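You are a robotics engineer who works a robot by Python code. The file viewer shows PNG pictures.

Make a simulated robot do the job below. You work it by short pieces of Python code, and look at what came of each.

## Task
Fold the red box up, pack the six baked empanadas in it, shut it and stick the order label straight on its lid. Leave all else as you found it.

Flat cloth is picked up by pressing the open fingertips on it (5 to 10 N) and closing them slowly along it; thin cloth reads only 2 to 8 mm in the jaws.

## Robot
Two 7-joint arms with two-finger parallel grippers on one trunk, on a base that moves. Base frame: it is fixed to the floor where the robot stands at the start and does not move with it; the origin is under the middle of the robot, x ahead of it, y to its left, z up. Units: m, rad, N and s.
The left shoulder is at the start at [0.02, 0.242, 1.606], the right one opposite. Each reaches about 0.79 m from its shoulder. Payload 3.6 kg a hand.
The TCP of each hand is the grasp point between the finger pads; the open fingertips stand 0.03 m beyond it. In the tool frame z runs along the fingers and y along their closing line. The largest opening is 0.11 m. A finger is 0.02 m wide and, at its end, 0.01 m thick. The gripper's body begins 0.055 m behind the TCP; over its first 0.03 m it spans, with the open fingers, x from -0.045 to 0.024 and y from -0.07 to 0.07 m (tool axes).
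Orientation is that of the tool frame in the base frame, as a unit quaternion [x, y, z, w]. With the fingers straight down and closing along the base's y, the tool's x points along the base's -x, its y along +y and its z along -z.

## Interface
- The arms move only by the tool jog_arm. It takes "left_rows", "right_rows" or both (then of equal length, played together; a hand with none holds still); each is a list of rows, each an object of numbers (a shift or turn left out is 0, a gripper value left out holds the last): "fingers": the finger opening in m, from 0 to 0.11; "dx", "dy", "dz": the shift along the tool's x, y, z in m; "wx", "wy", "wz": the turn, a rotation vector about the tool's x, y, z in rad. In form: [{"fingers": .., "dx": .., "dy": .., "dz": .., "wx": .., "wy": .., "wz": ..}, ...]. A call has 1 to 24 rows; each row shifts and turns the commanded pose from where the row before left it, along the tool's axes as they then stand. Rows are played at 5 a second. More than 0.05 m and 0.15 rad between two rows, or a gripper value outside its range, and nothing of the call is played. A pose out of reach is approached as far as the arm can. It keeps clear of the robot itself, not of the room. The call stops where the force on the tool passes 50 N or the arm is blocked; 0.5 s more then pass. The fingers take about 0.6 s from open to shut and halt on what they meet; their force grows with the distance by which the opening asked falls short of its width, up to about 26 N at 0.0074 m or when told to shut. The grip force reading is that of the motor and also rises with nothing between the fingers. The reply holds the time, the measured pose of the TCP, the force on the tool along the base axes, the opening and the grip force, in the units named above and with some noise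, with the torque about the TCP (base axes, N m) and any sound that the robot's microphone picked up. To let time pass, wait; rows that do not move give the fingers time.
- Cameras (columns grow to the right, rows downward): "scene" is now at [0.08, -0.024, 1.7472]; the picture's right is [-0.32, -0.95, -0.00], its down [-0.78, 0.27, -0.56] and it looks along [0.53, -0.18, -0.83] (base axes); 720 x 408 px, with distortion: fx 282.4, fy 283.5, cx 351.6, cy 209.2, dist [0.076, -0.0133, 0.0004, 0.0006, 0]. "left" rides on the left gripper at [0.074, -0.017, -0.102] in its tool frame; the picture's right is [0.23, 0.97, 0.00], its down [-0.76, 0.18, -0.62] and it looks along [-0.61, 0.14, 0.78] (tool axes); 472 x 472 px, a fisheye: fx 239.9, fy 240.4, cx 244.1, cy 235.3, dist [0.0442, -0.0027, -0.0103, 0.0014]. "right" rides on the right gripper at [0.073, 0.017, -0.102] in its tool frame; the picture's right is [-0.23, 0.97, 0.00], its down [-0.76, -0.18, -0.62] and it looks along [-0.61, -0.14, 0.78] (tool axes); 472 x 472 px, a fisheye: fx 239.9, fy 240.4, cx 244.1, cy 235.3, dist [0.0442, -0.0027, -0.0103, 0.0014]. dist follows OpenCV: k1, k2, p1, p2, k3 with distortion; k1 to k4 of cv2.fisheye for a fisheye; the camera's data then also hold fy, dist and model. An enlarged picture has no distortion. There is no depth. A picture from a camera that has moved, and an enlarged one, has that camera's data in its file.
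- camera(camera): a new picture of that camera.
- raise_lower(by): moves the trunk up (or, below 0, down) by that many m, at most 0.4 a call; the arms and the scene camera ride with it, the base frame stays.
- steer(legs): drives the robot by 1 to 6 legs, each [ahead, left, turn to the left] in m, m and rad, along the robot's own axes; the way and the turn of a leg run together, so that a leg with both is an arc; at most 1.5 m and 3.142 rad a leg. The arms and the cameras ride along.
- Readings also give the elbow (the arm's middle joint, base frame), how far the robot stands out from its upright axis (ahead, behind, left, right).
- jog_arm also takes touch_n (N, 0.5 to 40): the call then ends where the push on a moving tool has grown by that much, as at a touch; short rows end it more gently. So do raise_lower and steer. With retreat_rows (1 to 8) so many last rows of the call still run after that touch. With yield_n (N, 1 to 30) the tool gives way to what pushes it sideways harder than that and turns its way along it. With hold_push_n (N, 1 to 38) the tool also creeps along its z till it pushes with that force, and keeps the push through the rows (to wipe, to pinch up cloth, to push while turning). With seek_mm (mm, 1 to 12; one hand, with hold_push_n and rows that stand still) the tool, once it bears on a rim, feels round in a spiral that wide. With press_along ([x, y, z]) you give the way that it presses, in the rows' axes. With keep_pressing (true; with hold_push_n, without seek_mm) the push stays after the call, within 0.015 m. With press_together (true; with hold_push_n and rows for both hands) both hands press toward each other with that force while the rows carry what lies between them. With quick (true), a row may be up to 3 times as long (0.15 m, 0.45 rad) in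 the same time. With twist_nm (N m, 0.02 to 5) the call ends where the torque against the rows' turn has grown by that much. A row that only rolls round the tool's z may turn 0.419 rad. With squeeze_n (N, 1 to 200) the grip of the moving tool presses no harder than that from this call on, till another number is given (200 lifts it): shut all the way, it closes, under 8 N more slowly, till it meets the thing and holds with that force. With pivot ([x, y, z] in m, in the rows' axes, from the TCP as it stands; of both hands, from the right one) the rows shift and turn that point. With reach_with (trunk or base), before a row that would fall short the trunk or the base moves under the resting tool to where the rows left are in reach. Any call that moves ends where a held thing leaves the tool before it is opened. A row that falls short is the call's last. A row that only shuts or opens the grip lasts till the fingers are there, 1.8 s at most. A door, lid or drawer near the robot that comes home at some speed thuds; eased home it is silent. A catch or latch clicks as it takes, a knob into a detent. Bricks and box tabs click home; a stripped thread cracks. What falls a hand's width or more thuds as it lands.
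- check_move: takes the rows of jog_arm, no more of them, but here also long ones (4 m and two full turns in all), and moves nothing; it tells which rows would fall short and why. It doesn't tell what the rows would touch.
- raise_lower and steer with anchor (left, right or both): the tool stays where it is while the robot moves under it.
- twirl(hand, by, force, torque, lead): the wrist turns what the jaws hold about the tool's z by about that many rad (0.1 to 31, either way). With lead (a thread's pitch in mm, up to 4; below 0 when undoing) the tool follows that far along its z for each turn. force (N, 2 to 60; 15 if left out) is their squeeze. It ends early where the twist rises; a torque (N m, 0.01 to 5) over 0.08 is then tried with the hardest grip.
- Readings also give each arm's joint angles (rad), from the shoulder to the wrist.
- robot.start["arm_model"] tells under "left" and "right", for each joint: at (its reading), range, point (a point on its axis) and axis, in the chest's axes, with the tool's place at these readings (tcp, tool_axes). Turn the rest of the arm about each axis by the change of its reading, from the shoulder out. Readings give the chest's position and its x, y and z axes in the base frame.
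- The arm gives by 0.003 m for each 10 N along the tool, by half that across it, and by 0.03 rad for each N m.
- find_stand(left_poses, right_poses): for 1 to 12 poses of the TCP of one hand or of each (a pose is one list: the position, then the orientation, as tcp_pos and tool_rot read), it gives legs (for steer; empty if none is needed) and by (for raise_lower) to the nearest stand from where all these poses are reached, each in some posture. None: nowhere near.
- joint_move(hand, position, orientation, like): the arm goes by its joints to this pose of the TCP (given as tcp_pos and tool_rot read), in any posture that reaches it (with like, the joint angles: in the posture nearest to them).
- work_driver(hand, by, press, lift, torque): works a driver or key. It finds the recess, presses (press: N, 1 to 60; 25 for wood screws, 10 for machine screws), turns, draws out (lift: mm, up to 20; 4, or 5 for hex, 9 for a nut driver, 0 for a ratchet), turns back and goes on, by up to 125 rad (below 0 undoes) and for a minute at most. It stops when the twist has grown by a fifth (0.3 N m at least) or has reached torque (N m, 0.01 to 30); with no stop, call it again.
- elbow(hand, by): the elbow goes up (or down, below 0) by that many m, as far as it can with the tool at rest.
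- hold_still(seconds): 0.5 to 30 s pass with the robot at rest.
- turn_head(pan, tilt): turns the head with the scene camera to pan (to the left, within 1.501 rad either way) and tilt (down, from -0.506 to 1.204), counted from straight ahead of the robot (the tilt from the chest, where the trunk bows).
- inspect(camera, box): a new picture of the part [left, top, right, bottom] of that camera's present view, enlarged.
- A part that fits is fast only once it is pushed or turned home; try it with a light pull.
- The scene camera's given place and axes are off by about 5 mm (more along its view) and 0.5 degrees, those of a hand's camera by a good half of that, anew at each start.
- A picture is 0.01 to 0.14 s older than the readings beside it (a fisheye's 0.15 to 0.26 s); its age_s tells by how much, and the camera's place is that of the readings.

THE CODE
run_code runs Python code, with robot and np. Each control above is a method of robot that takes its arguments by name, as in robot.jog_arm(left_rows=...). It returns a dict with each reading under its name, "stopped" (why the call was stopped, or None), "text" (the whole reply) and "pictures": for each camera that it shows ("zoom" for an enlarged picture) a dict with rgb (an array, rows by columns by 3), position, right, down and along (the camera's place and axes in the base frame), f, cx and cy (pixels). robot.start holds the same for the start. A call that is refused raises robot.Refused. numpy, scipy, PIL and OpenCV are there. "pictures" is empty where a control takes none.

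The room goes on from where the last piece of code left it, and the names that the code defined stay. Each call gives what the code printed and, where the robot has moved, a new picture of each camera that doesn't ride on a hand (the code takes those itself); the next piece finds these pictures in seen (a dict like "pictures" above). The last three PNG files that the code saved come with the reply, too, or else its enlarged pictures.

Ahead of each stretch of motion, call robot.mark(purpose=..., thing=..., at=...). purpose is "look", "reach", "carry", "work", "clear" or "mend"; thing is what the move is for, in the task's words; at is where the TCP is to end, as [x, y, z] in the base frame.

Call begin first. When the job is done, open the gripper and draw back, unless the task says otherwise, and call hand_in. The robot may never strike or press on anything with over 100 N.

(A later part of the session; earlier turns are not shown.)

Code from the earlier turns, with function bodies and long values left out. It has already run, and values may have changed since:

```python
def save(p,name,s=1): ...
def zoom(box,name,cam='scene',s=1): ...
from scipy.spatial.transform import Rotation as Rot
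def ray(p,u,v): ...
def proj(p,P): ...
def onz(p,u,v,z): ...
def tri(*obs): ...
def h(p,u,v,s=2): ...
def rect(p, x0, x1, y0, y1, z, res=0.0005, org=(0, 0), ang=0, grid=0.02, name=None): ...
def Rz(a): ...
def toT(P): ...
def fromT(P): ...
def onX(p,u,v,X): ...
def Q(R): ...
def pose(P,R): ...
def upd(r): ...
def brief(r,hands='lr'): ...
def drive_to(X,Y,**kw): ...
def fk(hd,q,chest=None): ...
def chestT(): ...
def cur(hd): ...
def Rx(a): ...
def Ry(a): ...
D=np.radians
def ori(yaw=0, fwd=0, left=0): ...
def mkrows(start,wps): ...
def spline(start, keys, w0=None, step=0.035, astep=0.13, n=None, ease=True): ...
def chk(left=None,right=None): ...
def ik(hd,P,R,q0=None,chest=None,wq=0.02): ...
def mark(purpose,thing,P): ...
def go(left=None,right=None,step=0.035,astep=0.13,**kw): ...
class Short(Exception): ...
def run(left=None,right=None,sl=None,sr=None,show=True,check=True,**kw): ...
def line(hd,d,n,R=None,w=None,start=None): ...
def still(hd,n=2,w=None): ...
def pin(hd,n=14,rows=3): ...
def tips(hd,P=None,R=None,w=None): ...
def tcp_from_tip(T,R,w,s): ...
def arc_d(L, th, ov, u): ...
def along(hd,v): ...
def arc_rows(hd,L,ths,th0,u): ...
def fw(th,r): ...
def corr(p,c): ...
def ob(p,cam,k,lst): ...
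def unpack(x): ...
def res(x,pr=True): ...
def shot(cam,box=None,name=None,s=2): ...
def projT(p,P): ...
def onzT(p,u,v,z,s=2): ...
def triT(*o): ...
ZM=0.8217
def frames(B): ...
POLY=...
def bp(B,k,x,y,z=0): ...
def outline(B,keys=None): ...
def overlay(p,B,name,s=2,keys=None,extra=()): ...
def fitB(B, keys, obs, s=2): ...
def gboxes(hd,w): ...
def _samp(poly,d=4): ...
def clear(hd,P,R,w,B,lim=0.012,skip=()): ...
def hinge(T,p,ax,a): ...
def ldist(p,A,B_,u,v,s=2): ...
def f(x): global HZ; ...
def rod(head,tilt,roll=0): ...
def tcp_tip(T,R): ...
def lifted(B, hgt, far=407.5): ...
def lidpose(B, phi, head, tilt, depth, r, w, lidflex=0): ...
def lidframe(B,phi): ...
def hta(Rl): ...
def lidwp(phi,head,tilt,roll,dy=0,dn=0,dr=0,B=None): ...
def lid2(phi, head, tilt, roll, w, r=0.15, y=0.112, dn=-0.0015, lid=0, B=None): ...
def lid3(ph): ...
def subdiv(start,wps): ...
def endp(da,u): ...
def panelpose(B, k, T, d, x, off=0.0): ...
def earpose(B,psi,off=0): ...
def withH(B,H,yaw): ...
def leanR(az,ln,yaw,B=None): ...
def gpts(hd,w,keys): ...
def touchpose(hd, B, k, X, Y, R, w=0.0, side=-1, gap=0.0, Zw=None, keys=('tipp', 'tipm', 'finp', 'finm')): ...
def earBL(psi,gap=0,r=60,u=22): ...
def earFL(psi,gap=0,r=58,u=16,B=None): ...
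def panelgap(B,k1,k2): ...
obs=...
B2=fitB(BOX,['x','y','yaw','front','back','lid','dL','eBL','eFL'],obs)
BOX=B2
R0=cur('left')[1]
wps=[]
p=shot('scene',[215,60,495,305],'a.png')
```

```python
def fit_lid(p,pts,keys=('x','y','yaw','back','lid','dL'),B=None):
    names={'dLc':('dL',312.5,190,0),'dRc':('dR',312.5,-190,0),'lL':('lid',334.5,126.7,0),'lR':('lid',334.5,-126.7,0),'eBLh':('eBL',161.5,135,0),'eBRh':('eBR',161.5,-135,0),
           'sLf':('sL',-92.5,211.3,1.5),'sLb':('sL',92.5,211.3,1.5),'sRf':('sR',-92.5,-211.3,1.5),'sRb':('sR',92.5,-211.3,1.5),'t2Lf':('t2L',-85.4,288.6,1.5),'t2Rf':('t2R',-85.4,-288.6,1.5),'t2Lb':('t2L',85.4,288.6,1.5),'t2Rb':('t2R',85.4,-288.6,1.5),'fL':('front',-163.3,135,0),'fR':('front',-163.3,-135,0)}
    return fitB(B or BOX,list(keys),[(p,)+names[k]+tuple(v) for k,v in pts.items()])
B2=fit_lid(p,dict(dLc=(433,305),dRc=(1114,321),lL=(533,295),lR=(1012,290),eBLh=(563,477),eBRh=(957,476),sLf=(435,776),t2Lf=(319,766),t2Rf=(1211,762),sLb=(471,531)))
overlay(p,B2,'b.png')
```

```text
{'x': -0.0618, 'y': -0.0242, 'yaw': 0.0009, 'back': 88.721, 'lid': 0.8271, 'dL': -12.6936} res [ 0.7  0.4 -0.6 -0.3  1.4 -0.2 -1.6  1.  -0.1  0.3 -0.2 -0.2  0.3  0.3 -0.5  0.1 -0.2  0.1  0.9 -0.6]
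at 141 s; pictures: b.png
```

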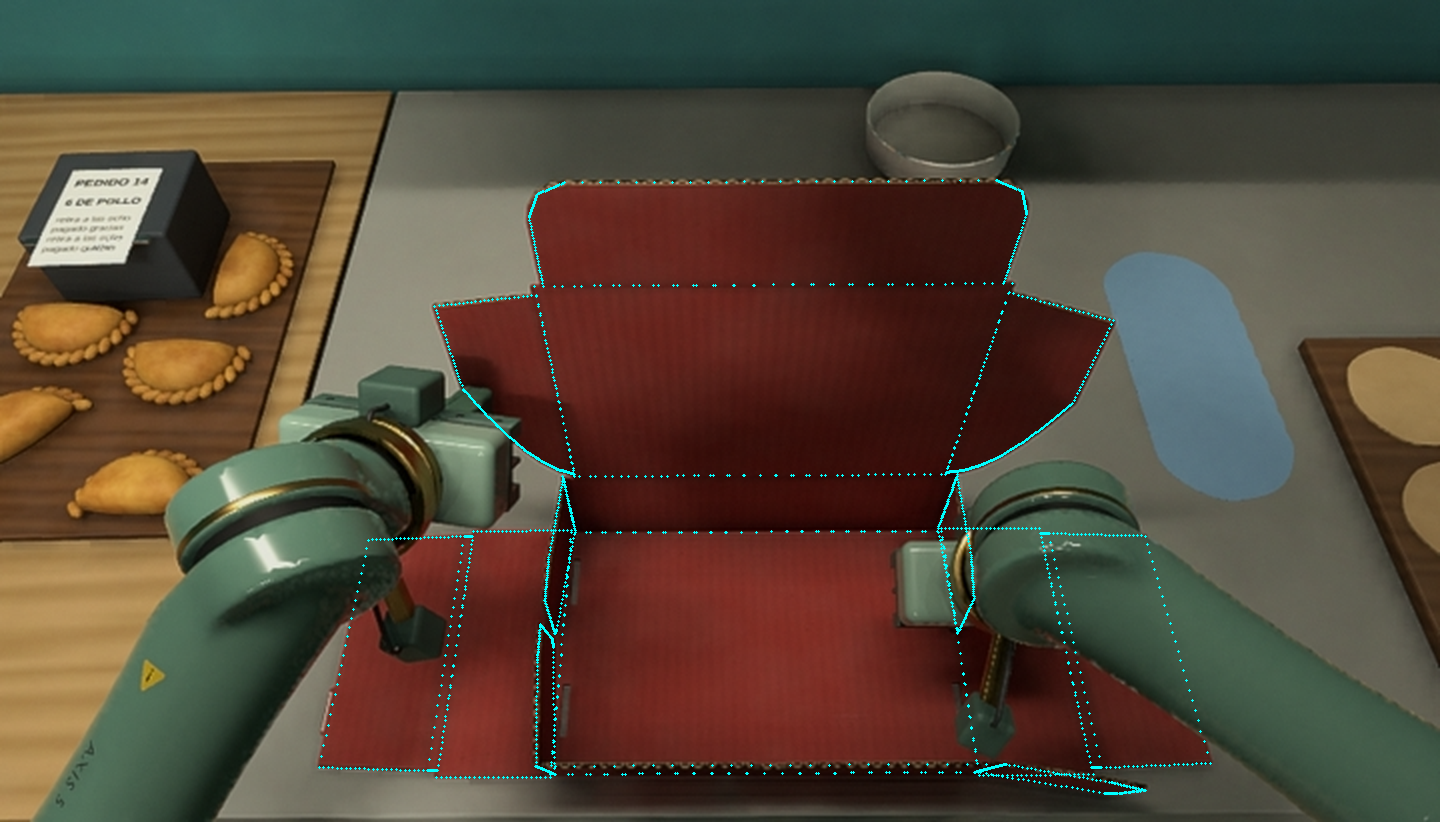

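```python
BOX=dict(B2,back=89.5)
P0,R0=cur('left')
R1=leanR(170,50,-10)
b0=dict(BOX,lid=7,dL=15)
k1=(P0+np.array([-0.03,-0.012,0.008]),R0)
k2=touchpose('left',b0,'lid',280,95,R1,side=1,gap=0.008)
keys=[k1,k2]
for lid in (0,-10,-20,-30,-40):
    keys.append(touchpose('left',dict(BOX,lid=lid),'lid',280,95,R1,side=1))
wps=spline(cur('left'),keys,None,0.025)
for k in keys: print(k[0])
for w_ in wps[:7]: print(w_[0],clear('left',w_[0],w_[1],0,b0,0.006))
print(len(wps),clear('left',*keys[-1],0,dict(BOX,lid=-40,dL=5),0.02))
chk(left=wps);
```

```text
[-0.0197  0.1448  0.9956]
[-0.0247  0.0748  1.0275]
[-0.0017  0.0748  1.0305]
[0.0201 0.0748 1.0299]
[0.0416 0.0749 1.0252]
[0.062  0.0749 1.0165]
[0.0803 0.0749 1.0044]
[-0.0072  0.1527  0.9908] [(-6.5, 'tipm', 'dL'), (-5.6, 'tipp', 'dL'), (-5.0, 'finp', 'dL'), (-0.5, 'finm', 'dL')]
[-0.0206  0.1407  0.9978] [(-2.6, 'tipp', 'dL'), (0.2, 'tipm', 'dL')]
[-0.0231  0.114   1.0091] [(3.6, 'tipp', 'dL')]
[-0.0244  0.0853  1.0211] []
[-0.0234  0.0748  1.0283] []
[0.0041 0.0748 1.0304] [(-5.8, 'tipp', 'lid'), (-5.2, 'tipm', 'lid'), (-4.3, 'finp', 'lid'), (-2.5, 'finm', 'lid')]
[0.0289 0.0748 1.0287] [(-9.9, 'finm', 'lid'), (-9.6, 'pack', 'tuck'), (-8.8, 'finp', 'lid'), (-2.6, 'body', 'tuck'), (-0.4, 'carp', 'dL'), (-0.1, 'carp', 'lid'), (4.1, 'carm', 'lid'), (5.6, 'finp', 'dL'), (5.9, 'carp', 'tuck')]
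10 [(0.1, 'tipp', 'lid'), (1.6, 'tipm', 'lid'), (19.3, 'tipp', 'dL')]
every row is in reach
at 141 s; pictures: scene
```

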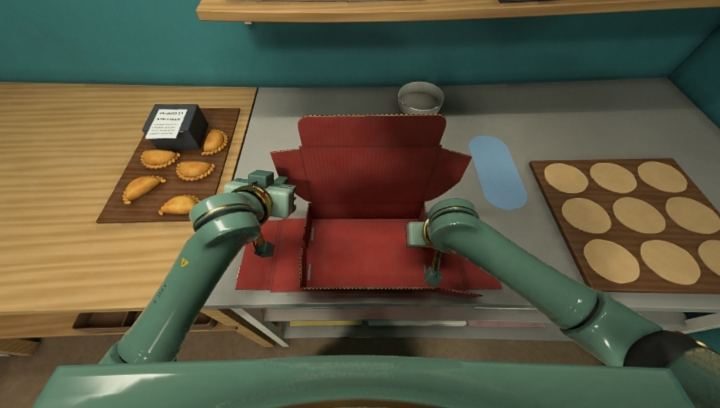

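```python
wps=spline(cur('left'),keys,None,0.02)
mark('work','red box: lid',wps[-1][0])
r=run(left=wps+[wps[-1]]*2)
p=shot('scene',[215,60,495,305],'a.png')
```

```text
t=143.6 stopped=None
left P=[0.0805 0.0736 1.006 ] z=[ 0.758 -0.129 -0.64 ] y=[0.17  0.985 0.003] F=[-2.8 -2.   1.6] T=[-0.03  0.01 -0.06] w=0.0000 g=20.3
right P=[-0.0455 -0.1584  0.8551] z=[ 0.346 -0.003 -0.938] y=[ 0.006  1.    -0.   ] F=[-2.2  1.2 25.5] T=[-0.15 -0.5  -0.37] w=0.0026 g=26.1
left joints allow a turn about the tool's z of: [5.585, -0.349]
at 144 s; pictures: scene, a.png
```

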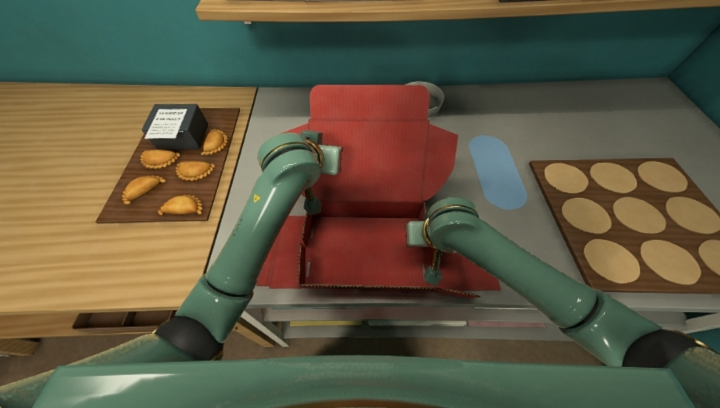

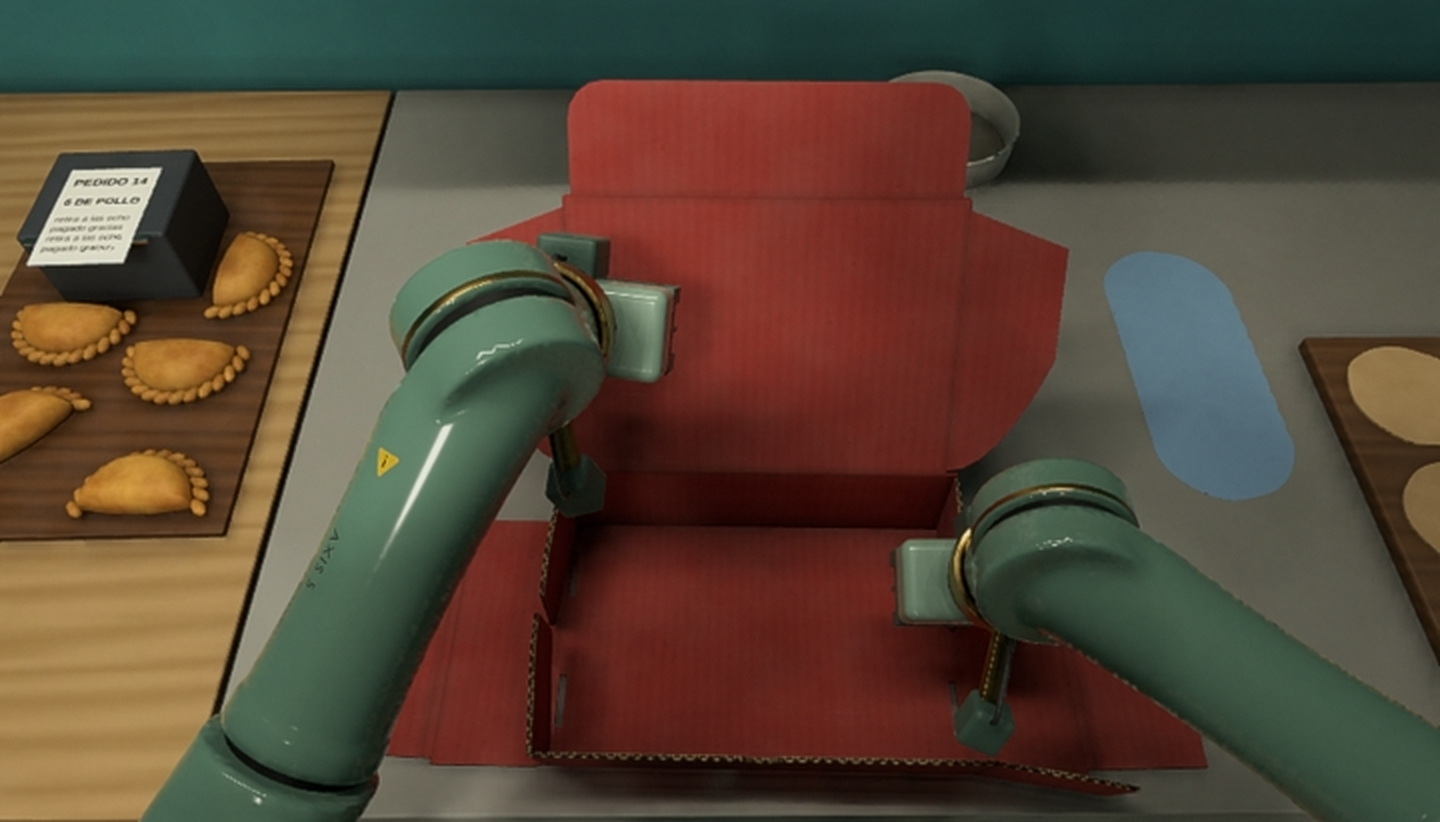

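```python
pts=dict(dLc=(466,243),dRc=(1068,249),lL=(566,206),lR=(968,209),eBRh=(957,474),sLf=(431,764),t2Rf=(1207,767),fL=(531,755))
B2=fit_lid(p,pts,keys=('x','y','yaw','back','lid','dL','front'),B=dict(BOX,lid=-38,dL=0))
overlay(p,B2,'b.png')
B3=fit_lid(p,pts,keys=('x','y','yaw','back','lid','dL','front','pitch','roll','z'),B=dict(BOX,lid=-38,dL=0))
```

```text
{'x': -0.0583, 'y': -0.023, 'yaw': -0.0216, 'back': 87.7432, 'lid': -36.1228, 'dL': 8.5602, 'front': 76.61} res [-0.1 -0.1 -0.7 -0.6  0.1  0.4  0.8  0.8  0.2 -0.3  0.4  0.1  0.1 -0.1 -0.8 -0.1]
{'x': -0.0585, 'y': -0.0229, 'yaw': -0.0198, 'back': 88.2659, 'lid': -37.6311, 'dL': 20.3818, 'front': 77.0676, 'pitch': -0.3476, 'roll': 0.1877, 'z': 0.0007} res [-0.   0.1 -0.7 -0.7  0.2  0.   0.9  0.7  0.4 -0.1  0.2  0.3 -0.2 -0.2 -0.7 -0. ]
at 144 s; pictures: b.png
```

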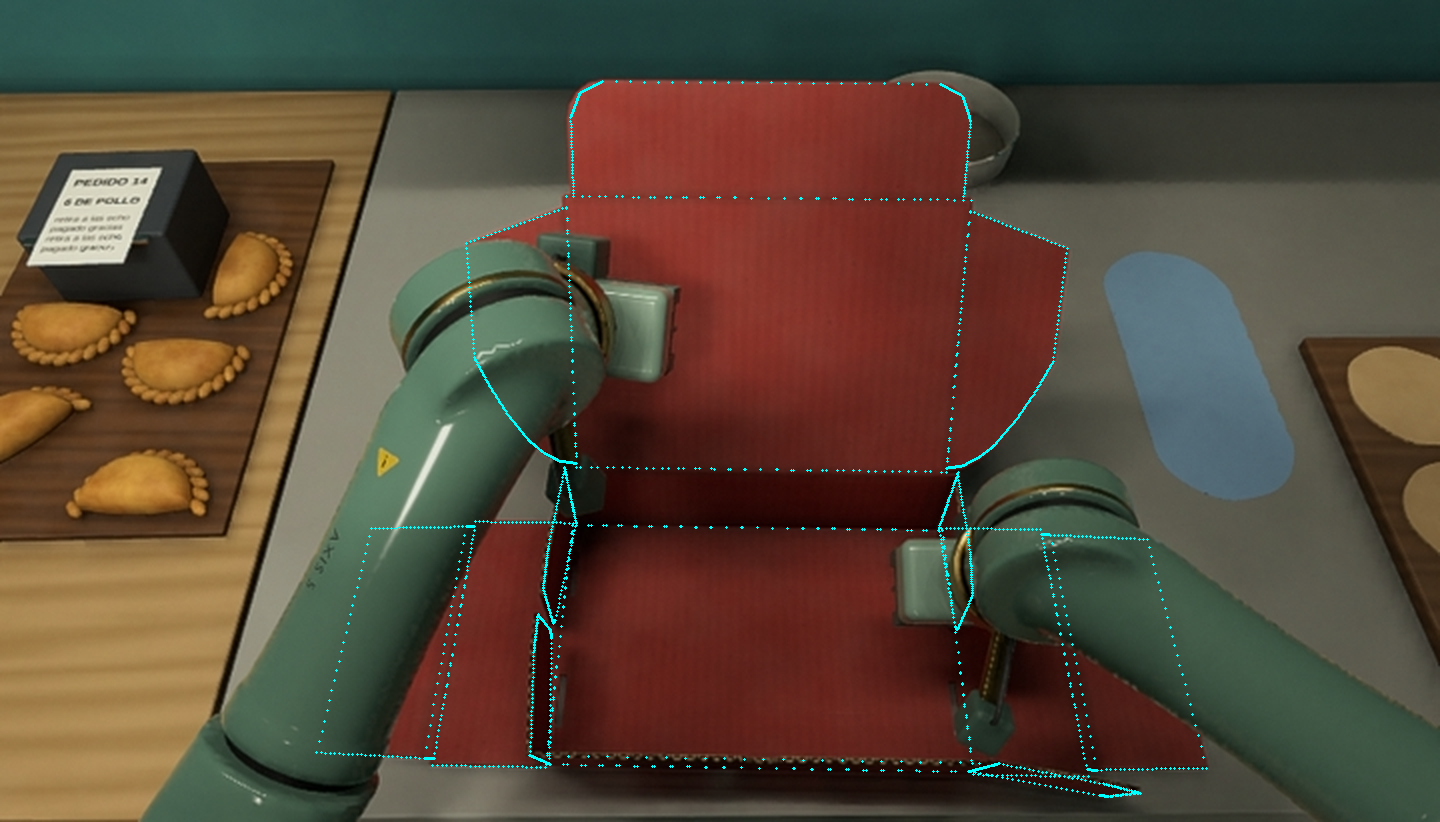

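```python
BOX=dict(B2,dL=5)
def Rs(tau,fwd=10,sg=1,B=None): return Rz((B or BOX)['yaw'])@ori(0,fwd,-sg*tau)
def boxP(x,y,z,B=None):
    B=B or BOX;return np.array([B['x'],B['y'],ZM])+Rz(B['yaw'])@np.array([x,y,z])/1000
def edgepose(x,y,z,tau,w,back=True,fwd=10,sg=1,B=None):
    # inner finger's tip edge (back or pad edge) at box point (x,y,z) mm; sg=+1 left side, -1 right side
    R=Rs(tau,fwd,sg,B);T=boxP(x,sg*y,z,B)
    return T-R@np.array([0,-sg*(w/2+(0.01 if back else 0)),0.03]),R,w
P0,R0=cur('left')
keys=[touchpose('left',dict(BOX,lid=-45),'lid',280,100,R0,side=1)]
keysB=[touchpose('left',dict(BOX,lid=-25),'lid',280,100,R0,side=1,gap=0.003),
       (np.array([-0.03,0.13,1.025]),ori(-5,38,-15)),
       (np.array([-0.07,0.27,0.95]),Rs(40,15)),
       edgepose(-15,312,26,50,0)[:2]]
print(P0,keys[0][0],[k[0] for k in keysB])
w1=line('left',keys[0][0]-P0,2)
w2=spline(w1[-1][:2],keysB,None,0.035)
for w_ in w2: print(w_[0],clear('left',w_[0],w_[1],0,dict(BOX,lid=-10,dL=15),0.012))
chk(left=w1+w2);
```

```text
[0.0805 0.0736 1.006 ] [0.0976 0.077  0.9956] [array([0.0609, 0.0778, 1.0209]), array([-0.03 ,  0.13 ,  1.025]), array([-0.07,  0.27,  0.95]), array([-0.0712,  0.3184,  0.859 ])]
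[0.0816 0.0772 1.01  ] [(-9.7, 'finm', 'lid'), (-9.1, 'finp', 'lid'), (2.1, 'body', 'dL'), (2.1, 'finp', 'dL'), (5.4, 'carp', 'dL'), (7.4, 'carp', 'lid'), (8.1, 'pack', 'tuck'), (10.6, 'carm', 'lid'), (11.4, 'body', 'lid')]
[0.0541 0.0785 1.0215] [(-6.3, 'tipm', 'lid'), (-4.9, 'tipp', 'lid'), (-3.7, 'finp', 'lid'), (-1.9, 'finm', 'lid'), (5.5, 'finp', 'dL')]
[0.0217 0.0898 1.0235] [(9.8, 'tipp', 'lid'), (11.0, 'tipm', 'lid'), (11.6, 'tipp', 'dL')]
[-0.0097  0.1094  1.0247] []
[-0.0304  0.1306  1.025 ] []
[-0.0424  0.1544  1.0205] []
[-0.0528  0.1833  1.0091] []
[-0.0612  0.214   0.9926] []
[-0.067   0.243   0.9732] []
[-0.0699  0.267   0.953 ] []
[-0.0705  0.2855  0.9305] []
[-0.071   0.3016  0.9019] []
[-0.0712  0.3132  0.8743] []
[-0.0712  0.3184  0.859 ] [(10.8, 'tipp', 'table')]
every row is in reach
at 144 s; pictures: scene
```

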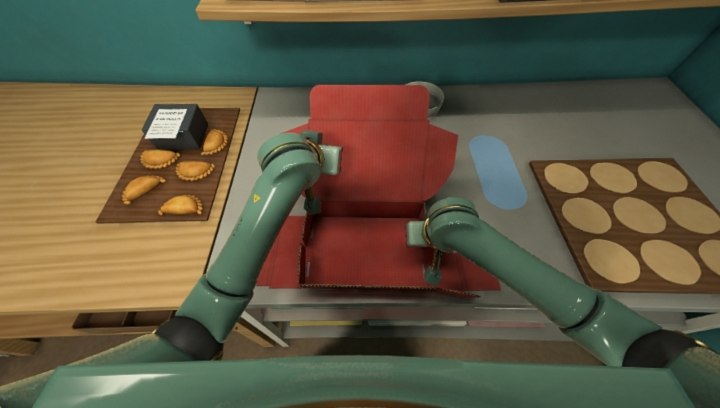

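```python
def sidepath(sg=1,X=-15,B=None):
    out=[]
    # raise the panel
    for s,rad,tau,w in ((8,140,50,0),(16,140,50,0),(25,139,50,0),(35,138,49,0),(45,137,47,0.0),(55,135,44,0.0),(65,134,41,0.0),(75,133,38,0.004),(84,132,34,0.01)):
        out.append((dict(s=s,phi=0),edgepose(X,138+rad*np.cos(D(s))+1.5*np.sin(D(s)),rad*np.sin(D(s))-1.5*np.cos(D(s)),tau,w,sg=sg,B=B)))
    for phi,d,tau,w in ((0,58,30,0.016),(15,58,25,0.024),(30,59,19,0.033),(45,60,13,0.042),(60,61,7,0.051),(75,62,2,0.059),(90,63,0,0.064)):
        out.append((dict(s=90,phi=phi),edgepose(X,138-d*np.sin(D(phi))+1.5*np.cos(D(phi)),73.3+d*np.cos(D(phi))+1.5*np.sin(D(phi)),tau,w,sg=sg,B=B)))
    for phi,d,yo in ((102,47,148),(114,47,142),(126,47,140),(138,47,139.7),(150,47,139.7),(162,47,139.7),(172,47,139.7)):
        y=131.5-d*np.sin(D(phi))+1.5*np.cos(D(phi));z=73.3+d*np.cos(D(phi))+1.5*np.sin(D(phi))
        out.append((dict(s=90,phi=phi),edgepose(X,y,z,0,(yo-y)/1000,back=False,sg=sg,B=B)))
    return out
def sideB(B,st,n='L'):
    return dict(B,**{'s'+n:st['s'],'t1'+n:min(90,st['phi']),'t2'+n:max(0,st['phi']-90)})
SP=sidepath()
for st,(P,R,w) in SP: print(st,P,round(w,4),clear('left',P,R,w,sideB(dict(BOX,lid=-15),st),0.006))
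sel=[keysB[1],keysB[2],keysB[3]]+[SP[i][1] for i in (0,4,8,11,15,22)]
chk(left=sel);
```

```text
{'s': 8, 'phi': 0} [-0.0719  0.2833  0.851 ] 0 [(-5.8, 'tipm', 't2L'), (2.8, 'tipp', 'table'), (4.2, 'tipp', 't2L')]
{'s': 16, 'phi': 0} [-0.072   0.2794  0.8702] 0 [(-4.4, 'tipm', 't2L'), (5.6, 'tipp', 't2L')]
{'s': 25, 'phi': 0} [-0.0722  0.271   0.8904] 0 [(-3.1, 'tipm', 't2L')]
{'s': 35, 'phi': 0} [-0.0725  0.2581  0.9115] 0 [(-1.3, 'tipm', 't2L'), (5.8, 'finm', 't2L')]
{'s': 45, 'phi': 0} [-0.0728  0.2417  0.9303] 0.0 [(-0.0, 'tipm', 't2L'), (4.9, 'finm', 't2L')]
{'s': 55, 'phi': 0} [-0.0733  0.2218  0.9457] 0.0 [(0.1, 'tipm', 't2L'), (3.3, 'finm', 't2L')]
{'s': 65, 'phi': 0} [-0.0737  0.2003  0.9582] 0.0 [(-0.3, 'tipm', 't2L'), (3.0, 'finm', 't2L')]
{'s': 75, 'phi': 0} [-0.0742  0.1789  0.9657] 0.004 [(-0.6, 'tipm', 't2L'), (3.1, 'finm', 't2L')]
{'s': 84, 'phi': 0} [-0.0746  0.1596  0.9689] 0.01 [(-0.3, 'tipm', 't2L'), (3.8, 'finm', 't2L')]
{'s': 90, 'phi': 0} [-0.0749  0.1473  0.9696] 0.016 [(0.0, 'tipm', 't2L'), (4.2, 'finm', 't2L')]
{'s': 90, 'phi': 15} [-0.0752  0.1343  0.9689] 0.024 [(-0.0, 'tipm', 't2L')]
{'s': 90, 'phi': 30} [-0.0754  0.1219  0.9662] 0.033 [(-0.9, 'tipm', 't2L')]
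{'s': 90, 'phi': 45} [-0.0757  0.1109  0.9603] 0.042 [(-1.0, 'tipm', 't2L')]
{'s': 90, 'phi': 60} [-0.0759  0.1022  0.9518] 0.051 [(-0.7, 'tipm', 't2L')]
{'s': 90, 'phi': 75} [-0.076   0.0964  0.9406] 0.059 [(-0.8, 'tipm', 't2L')]
{'s': 90, 'phi': 90} [-0.076   0.0944  0.926 ] 0.064 [(-1.6, 'tipm', 't2L')]
{'s': 90, 'phi': 102} [-0.076   0.094   0.9162] 0.0628 [(-1.4, 'tipm', 't2L')]
{'s': 90, 'phi': 114} [-0.0761  0.0924  0.9068] 0.054 [(-1.3, 'tipm', 't2L'), (0.5, 'tipp', 'eFL'), (1.0, 'finp', 'eFL'), (2.5, 'tipp', 'sL'), (2.5, 'tipp', 't1L'), (3.1, 'finp', 'sL'), (3.1, 'finp', 't1L')]
{'s': 90, 'phi': 126} [-0.076   0.0937  0.8981] 0.0474 [(-1.5, 'finp', 'eFL'), (-1.5, 'tipp', 'eFL'), (-1.3, 'tipm', 't2L'), (0.5, 'finp', 'sL'), (0.5, 'finp', 't1L'), (0.5, 'tipp', 'sL'), (2.1, 'tipp', 't1L')]
{'s': 90, 'phi': 138} [-0.076   0.0967  0.8906] 0.0408 [(-1.8, 'finp', 'eFL'), (-1.8, 'tipp', 'eFL'), (-1.0, 'tipm', 't2L'), (0.2, 'finp', 'sL'), (0.2, 'finp', 't1L'), (0.2, 'tipp', 'sL')]
{'s': 90, 'phi': 150} [-0.0759  0.1006  0.8846] 0.033 [(-1.8, 'finp', 'eFL'), (-1.8, 'tipp', 'eFL'), (-0.7, 'tipm', 't2L'), (0.2, 'finp', 'sL'), (0.2, 'finp', 't1L'), (0.2, 'tipp', 'sL')]
{'s': 90, 'phi': 162} [-0.0758  0.105   0.8803] 0.0242 [(-1.8, 'finp', 'eFL'), (-1.8, 'tipp', 'eFL'), (-0.4, 'tipm', 't2L'), (0.2, 'finp', 'sL'), (0.2, 'finp', 't1L'), (0.2, 'tipp', 'sL')]
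{'s': 90, 'phi': 172} [-0.0757  0.109   0.8782] 0.0162 [(-1.8, 'finp', 'eFL'), (-1.8, 'tipp', 'eFL'), (-0.2, 'tipm', 't2L'), (0.2, 'finp', 'sL'), (0.2, 'finp', 't1L'), (0.2, 'tipp', 'sL'), (2.9, 'finm', 't2L')]
every row is in reach
at 144 s; pictures: scene
```

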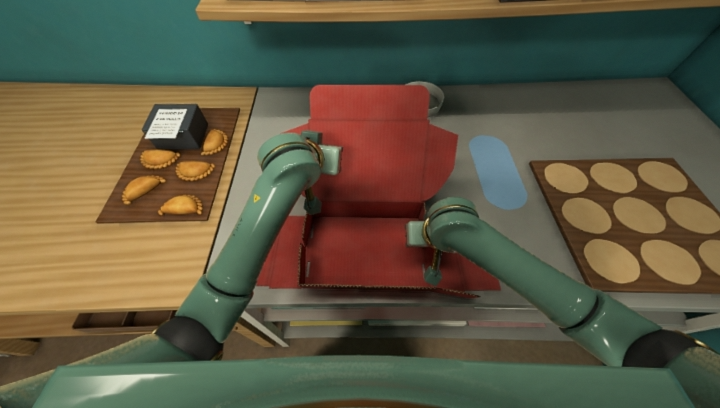

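```python
mark('work','red box: lid',keys[0][0])
r=run(left=w1,show=False)
hov=edgepose(-15,312,26,50,0)[:2]
mark('reach','red box: left side panel',hov[0])
r=run(left=spline(cur('left'),keysB[:3]+[hov],None,0.035))
p=shot('scene',[215,60,495,305],'a.png')
pl=shot('left',None,'c.png')
```

```text
t=147.8 stopped=None
left P=[-0.07    0.3194  0.8582] z=[ 0.157 -0.762 -0.629] y=[ 0.016  0.638 -0.77 ] F=[ 0.1  0.5 -0.7] T=[ 0.02 -0.03 -0.01] w=0.0000 g=20.7
right P=[-0.0454 -0.1585  0.855 ] z=[ 0.346 -0.    -0.938] y=[0.004 1.    0.001] F=[-3.8 -0.2 24.9] T=[-0.08 -0.5  -0.27] w=0.0026 g=25.9
left joints allow a turn about the tool's z of: [3.665, -2.618]
at 148 s; pictures: scene, a.png, c.png
```

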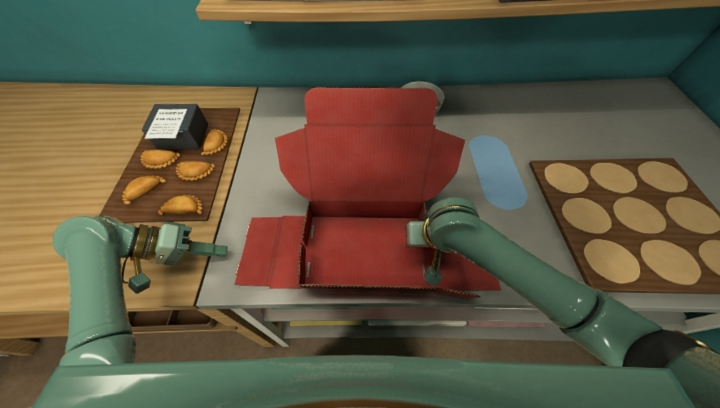

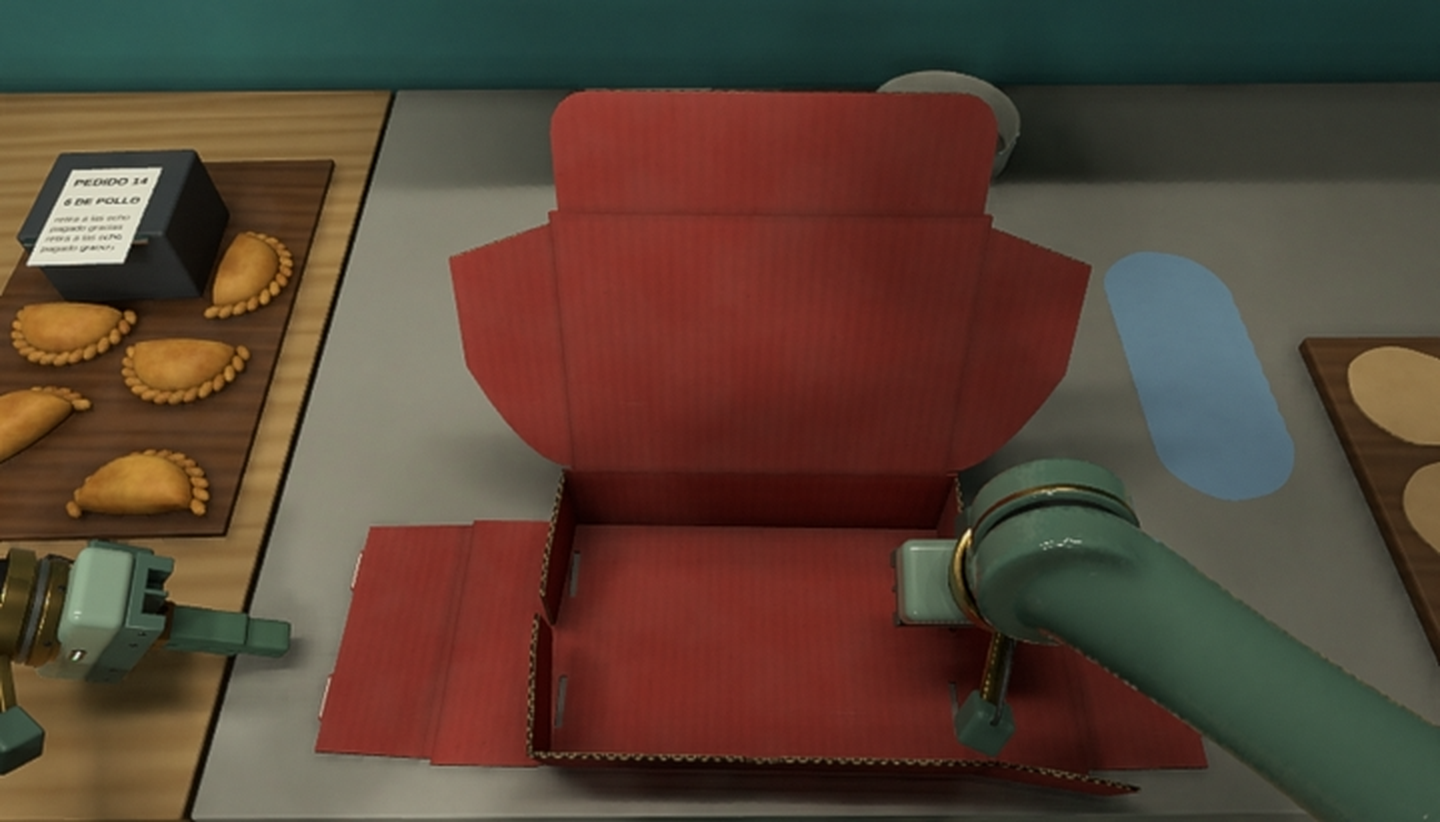

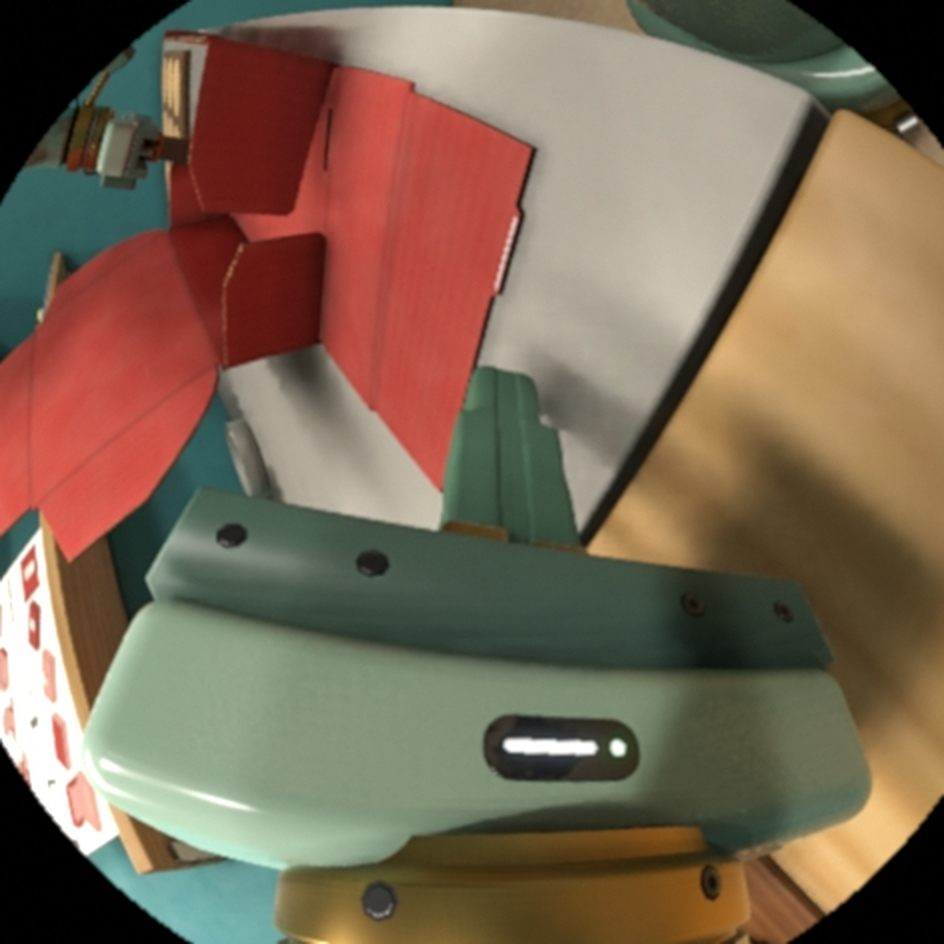

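```python
pts=dict(dLc=(449,259),dRc=(1091,265),lL=(552,223),lR=(989,226),eBRh=(957,474),eBLh=(565,470),sLf=(430,764),sLb=(473,520),t2Lb=(370,526),t2Lf=(315,751),t2Rf=(1207,767),fL=(531,755))
BOX=fit_lid(p,pts,keys=('x','y','yaw','back','lid','dL','front'),B=dict(BOX,lid=-20,dL=0))
overlay(p,BOX,'b.png');overlay(pl,BOX,'c.png')
g=[]
for s,ph in ((75,0),(85,0),(90,0),(90,30),(90,60),(90,90),(90,120)):
    b=sideB(BOX,dict(s=s,phi=ph));g.append(min(panelgap(b,a,c) for a in('t2L','t1L','sL') for c in ('dL','lid')))
print(g)
```

```text
{'x': -0.058, 'y': -0.0227, 'yaw': -0.0216, 'back': 88.1332, 'lid': -19.7197, 'dL': 1.7012, 'front': 76.5597} res [ 0.5  0.3 -0.9 -0.   0.4  0.2 -0.3  0.8  0.1 -0.1 -0.5 -0.7  0.8  0.   0.8  0.   0.1  0.4  0.2  0.1 -0.1 -0.1 -0.9 -0.1]
[9.6, 4.2, 1.3, 1.3, 1.3, 1.3, 1.3]
at 148 s; pictures: b.png, c.png
```

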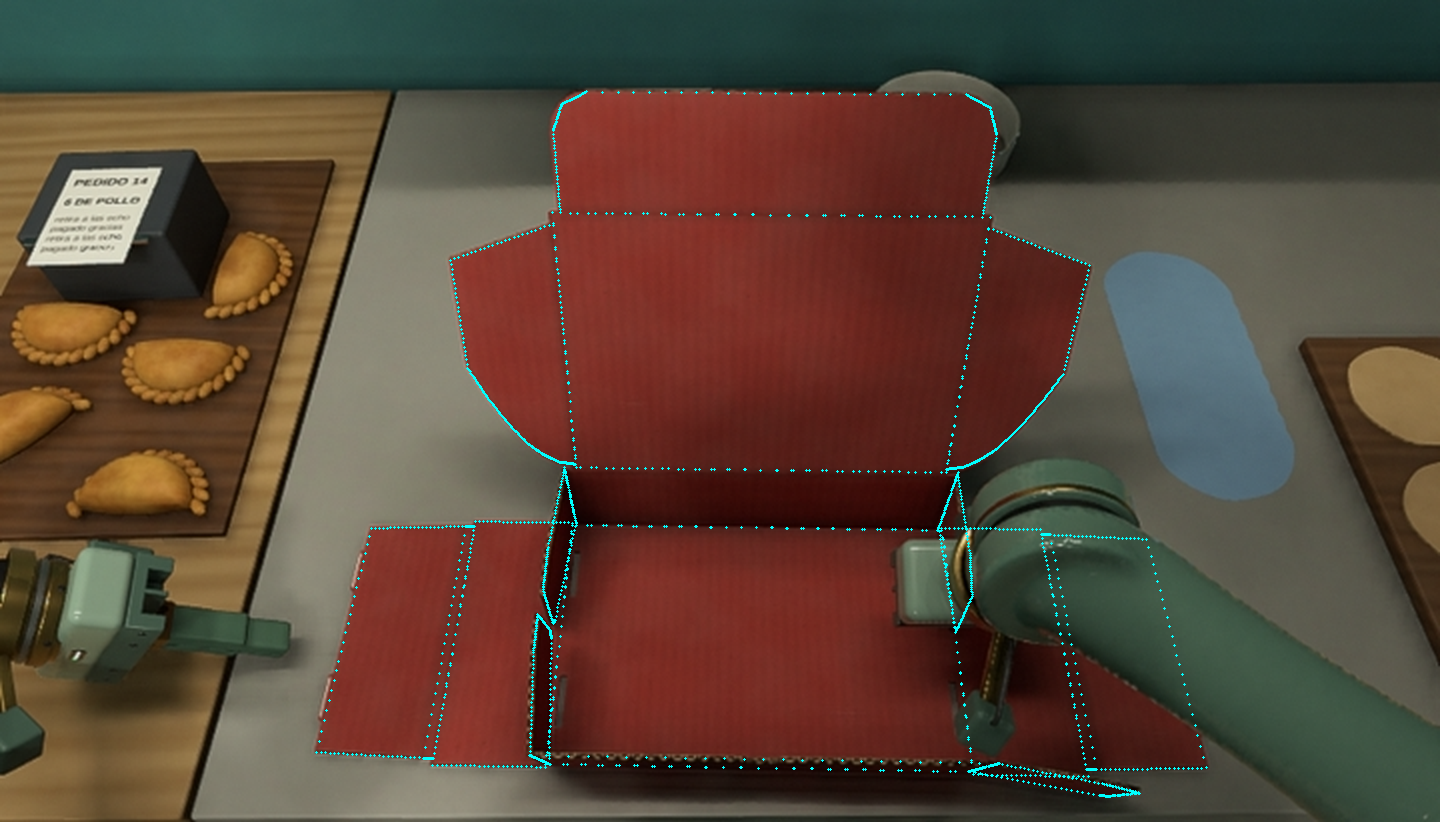

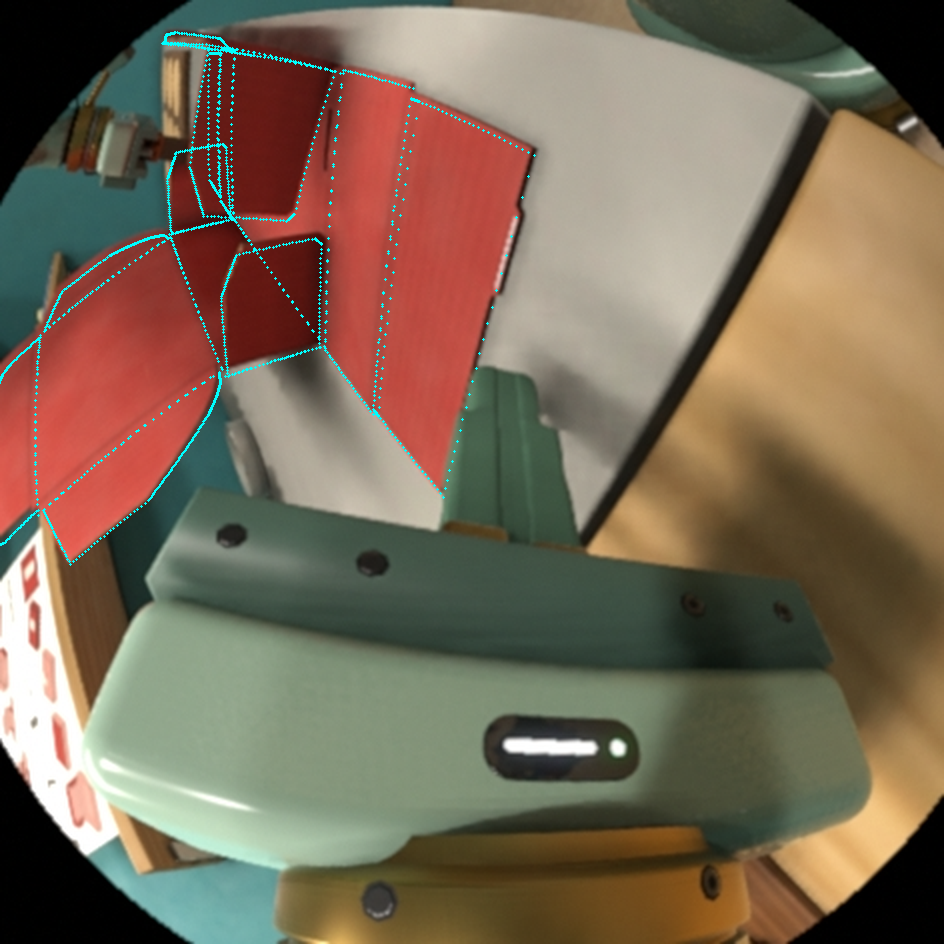

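```python
def rollabout(hd,piv,axis,ang,n):
    P,R=cur(hd);out=[]
    for i in range(1,n+1):
        M=Rot.from_rotvec(np.array(axis)*D(ang)*i/n).as_matrix();out.append((piv+M@(P-piv),M@R))
    return out
RH0=cur('right')
ax=Rz(BOX['yaw'])@np.array([1.,0,0])
pivR=boxP(20,-145,1.5)
print(tips('right'),pivR)
wps=rollabout('right',pivR,ax,6.5,4)
mark('work','red box: tip it to lift the left side panel',wps[-1][0])
r=run(right=wps+[wps[-1]]*2)
p=shot('scene',[215,60,495,305],'a.png')
pl=shot('left',None,'c.png')
```

```text
[array([-0.035 , -0.1572,  0.8269]), array([-0.035 , -0.1598,  0.8268])] [-0.0412 -0.1681  0.8232]
t=149.1 stopped=None
left P=[-0.0708  0.3211  0.8571] z=[ 0.156 -0.762 -0.629] y=[ 0.018  0.639 -0.769] F=[-0.2  0.8 -0.3] T=[ 0.01  0.02 -0.01] w=0.0000 g=20.6
right P=[-0.0456 -0.1626  0.8543] z=[ 0.341  0.082 -0.936] y=[0.003 0.996 0.088] F=[-3.3  1.  24.2] T=[-0.87 -0.14 -0.32] w=0.0026 g=25.9
right joints allow a turn about the tool's z of: [2.269, -5.236]
at 149 s; pictures: scene, a.png, c.png
```

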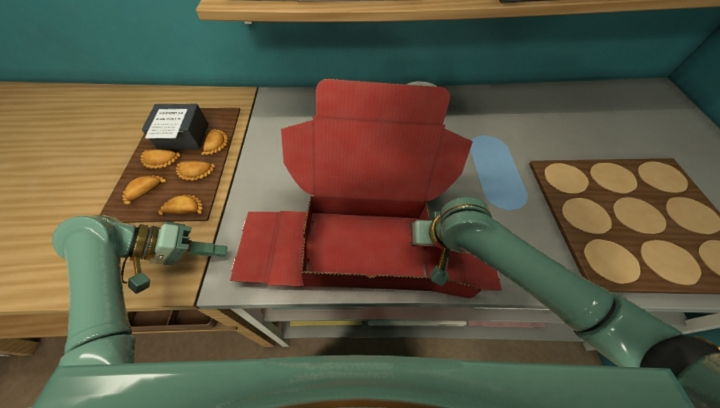

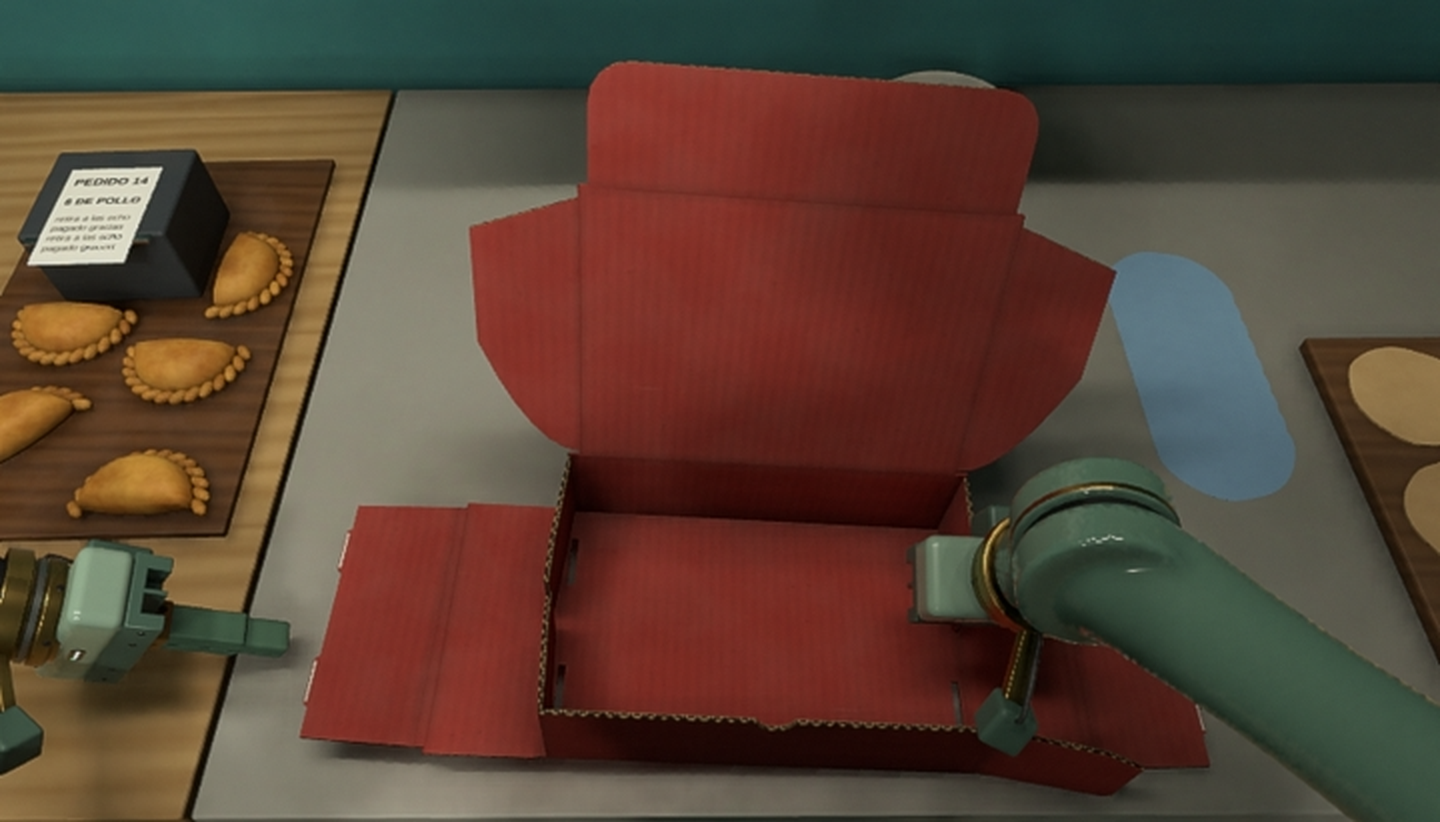

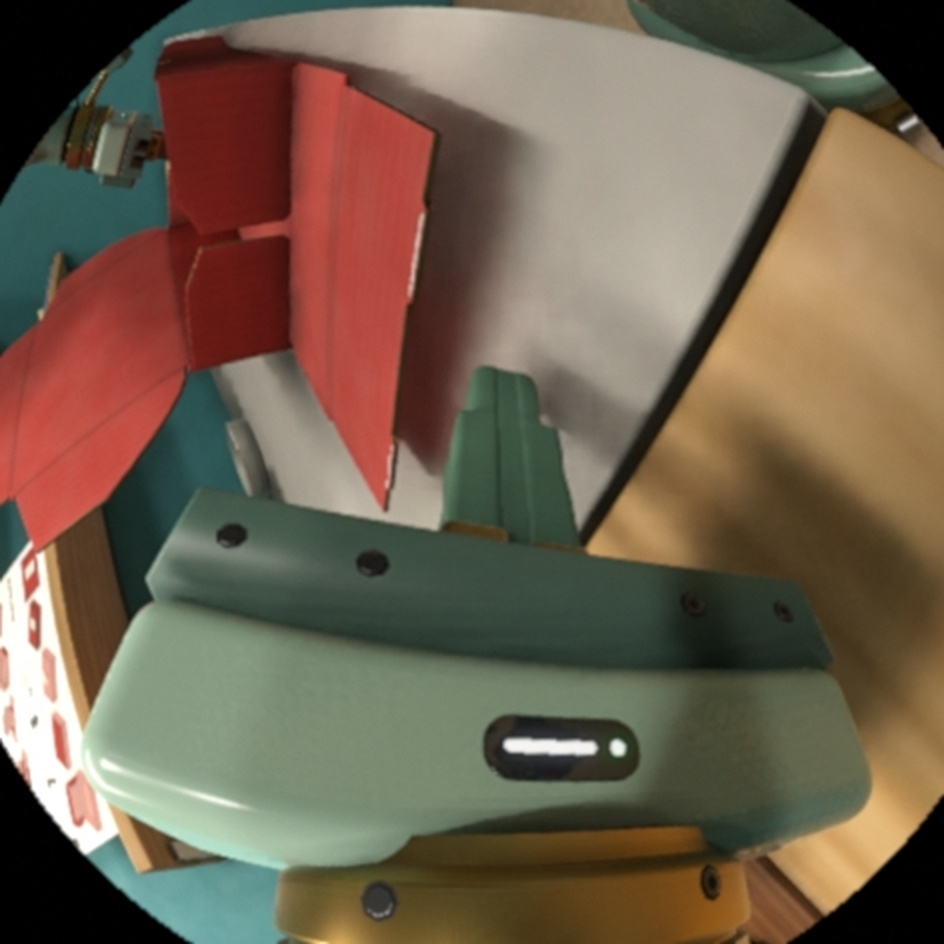

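```python
def toBox(P,B=None):
    B=B or BOX;return np.round(Rz(-B['yaw'])@(np.array(P)-np.array([B['x'],B['y'],ZM]))*1000,1)
a=triT((p,301,738),(pl,437,134));b=triT((p,359,506),(pl,386,511));print(a,b)
```

```text
(array([-0.1392,  0.2651,  0.8562]), array([0.0004, 0.0004])) (array([0.0311, 0.2621, 0.856 ]), array([0., 0.]))
at 149 s; pictures: none, as the robot has not moved
```

```python
X_=-15
under=[edgepose(X_,298,19.5,50,0),edgepose(X_,284,18,50,0),edgepose(X_,273.5,18,50,0),edgepose(X_,273,22,50,0)]
mark('reach','red box: left side panel',under[-1][0])
r=run(left=under,show=False);brief(r)
def raisepath(sg,X,lst,B=None):
    return [edgepose(X,138+rad*np.cos(D(s))+1.5*np.sin(D(s)),rad*np.sin(D(s))-1.5*np.cos(D(s)),tau,w,sg=sg,B=B) for s,rad,tau,w in lst]
LST=((11,137,50,0),(14,137,50,0),(18,137,50,0),(24,137,50,0),(31,136.5,50,0),(39,136,49,0),(47,135,47,0.0),(55,134,44,0.0),(63,133,41,0.0),(71,132,38,0.004),(78,131,36,0.008),(82,131,34,0.01))
L=raisepath(1,X_,LST)
Rr=rollabout('right',pivR,ax,-7.3,4)
mark('work','red box: left side wall',L[-1][0])
r=run(left=L+[L[-1]]*2,right=Rr)
p=shot('scene',[215,60,495,305],'a.png')
pl=shot('left',None,'c.png')
```

```text
t=150.5 stopped=None
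left P=[-0.0713  0.28    0.8555] z=[ 0.162 -0.754 -0.637] y=[ 0.012  0.647 -0.762] F=[ 0.8 -0.2  0.2] T=[ 0.01 -0.02  0.01] w=0.0000 g=20.6
right P=[-0.0456 -0.1628  0.8543] z=[ 0.341  0.084 -0.936] y=[0.001 0.996 0.09 ] F=[-1.8  1.8 24.2] T=[-0.8  -0.21 -0.31] w=0.0026 g=25.9
left joints allow a turn about the tool's z of: [3.665, -2.443]
t=153.7 stopped=None
left P=[-0.0735  0.1639  0.9683] z=[ 0.161 -0.555 -0.816] y=[ 0.019  0.829 -0.56 ] F=[ 0.2  0.8 -0.6] T=[ 0.07 -0.01 -0.03] w=0.0088 g=0.0
right P=[-0.0461 -0.1605  0.8549] z=[ 0.335 -0.003 -0.942] y=[-0.005  1.    -0.005] F=[-2.8 -1.9 25.6] T=[ 0.26 -0.02 -0.05] w=0.0025 g=26.2
left joints allow a turn about the tool's z of: [4.189, -1.745]
right joints allow a turn about the tool's z of: [2.269, -5.236]
at 154 s; pictures: scene, a.png, c.png
```

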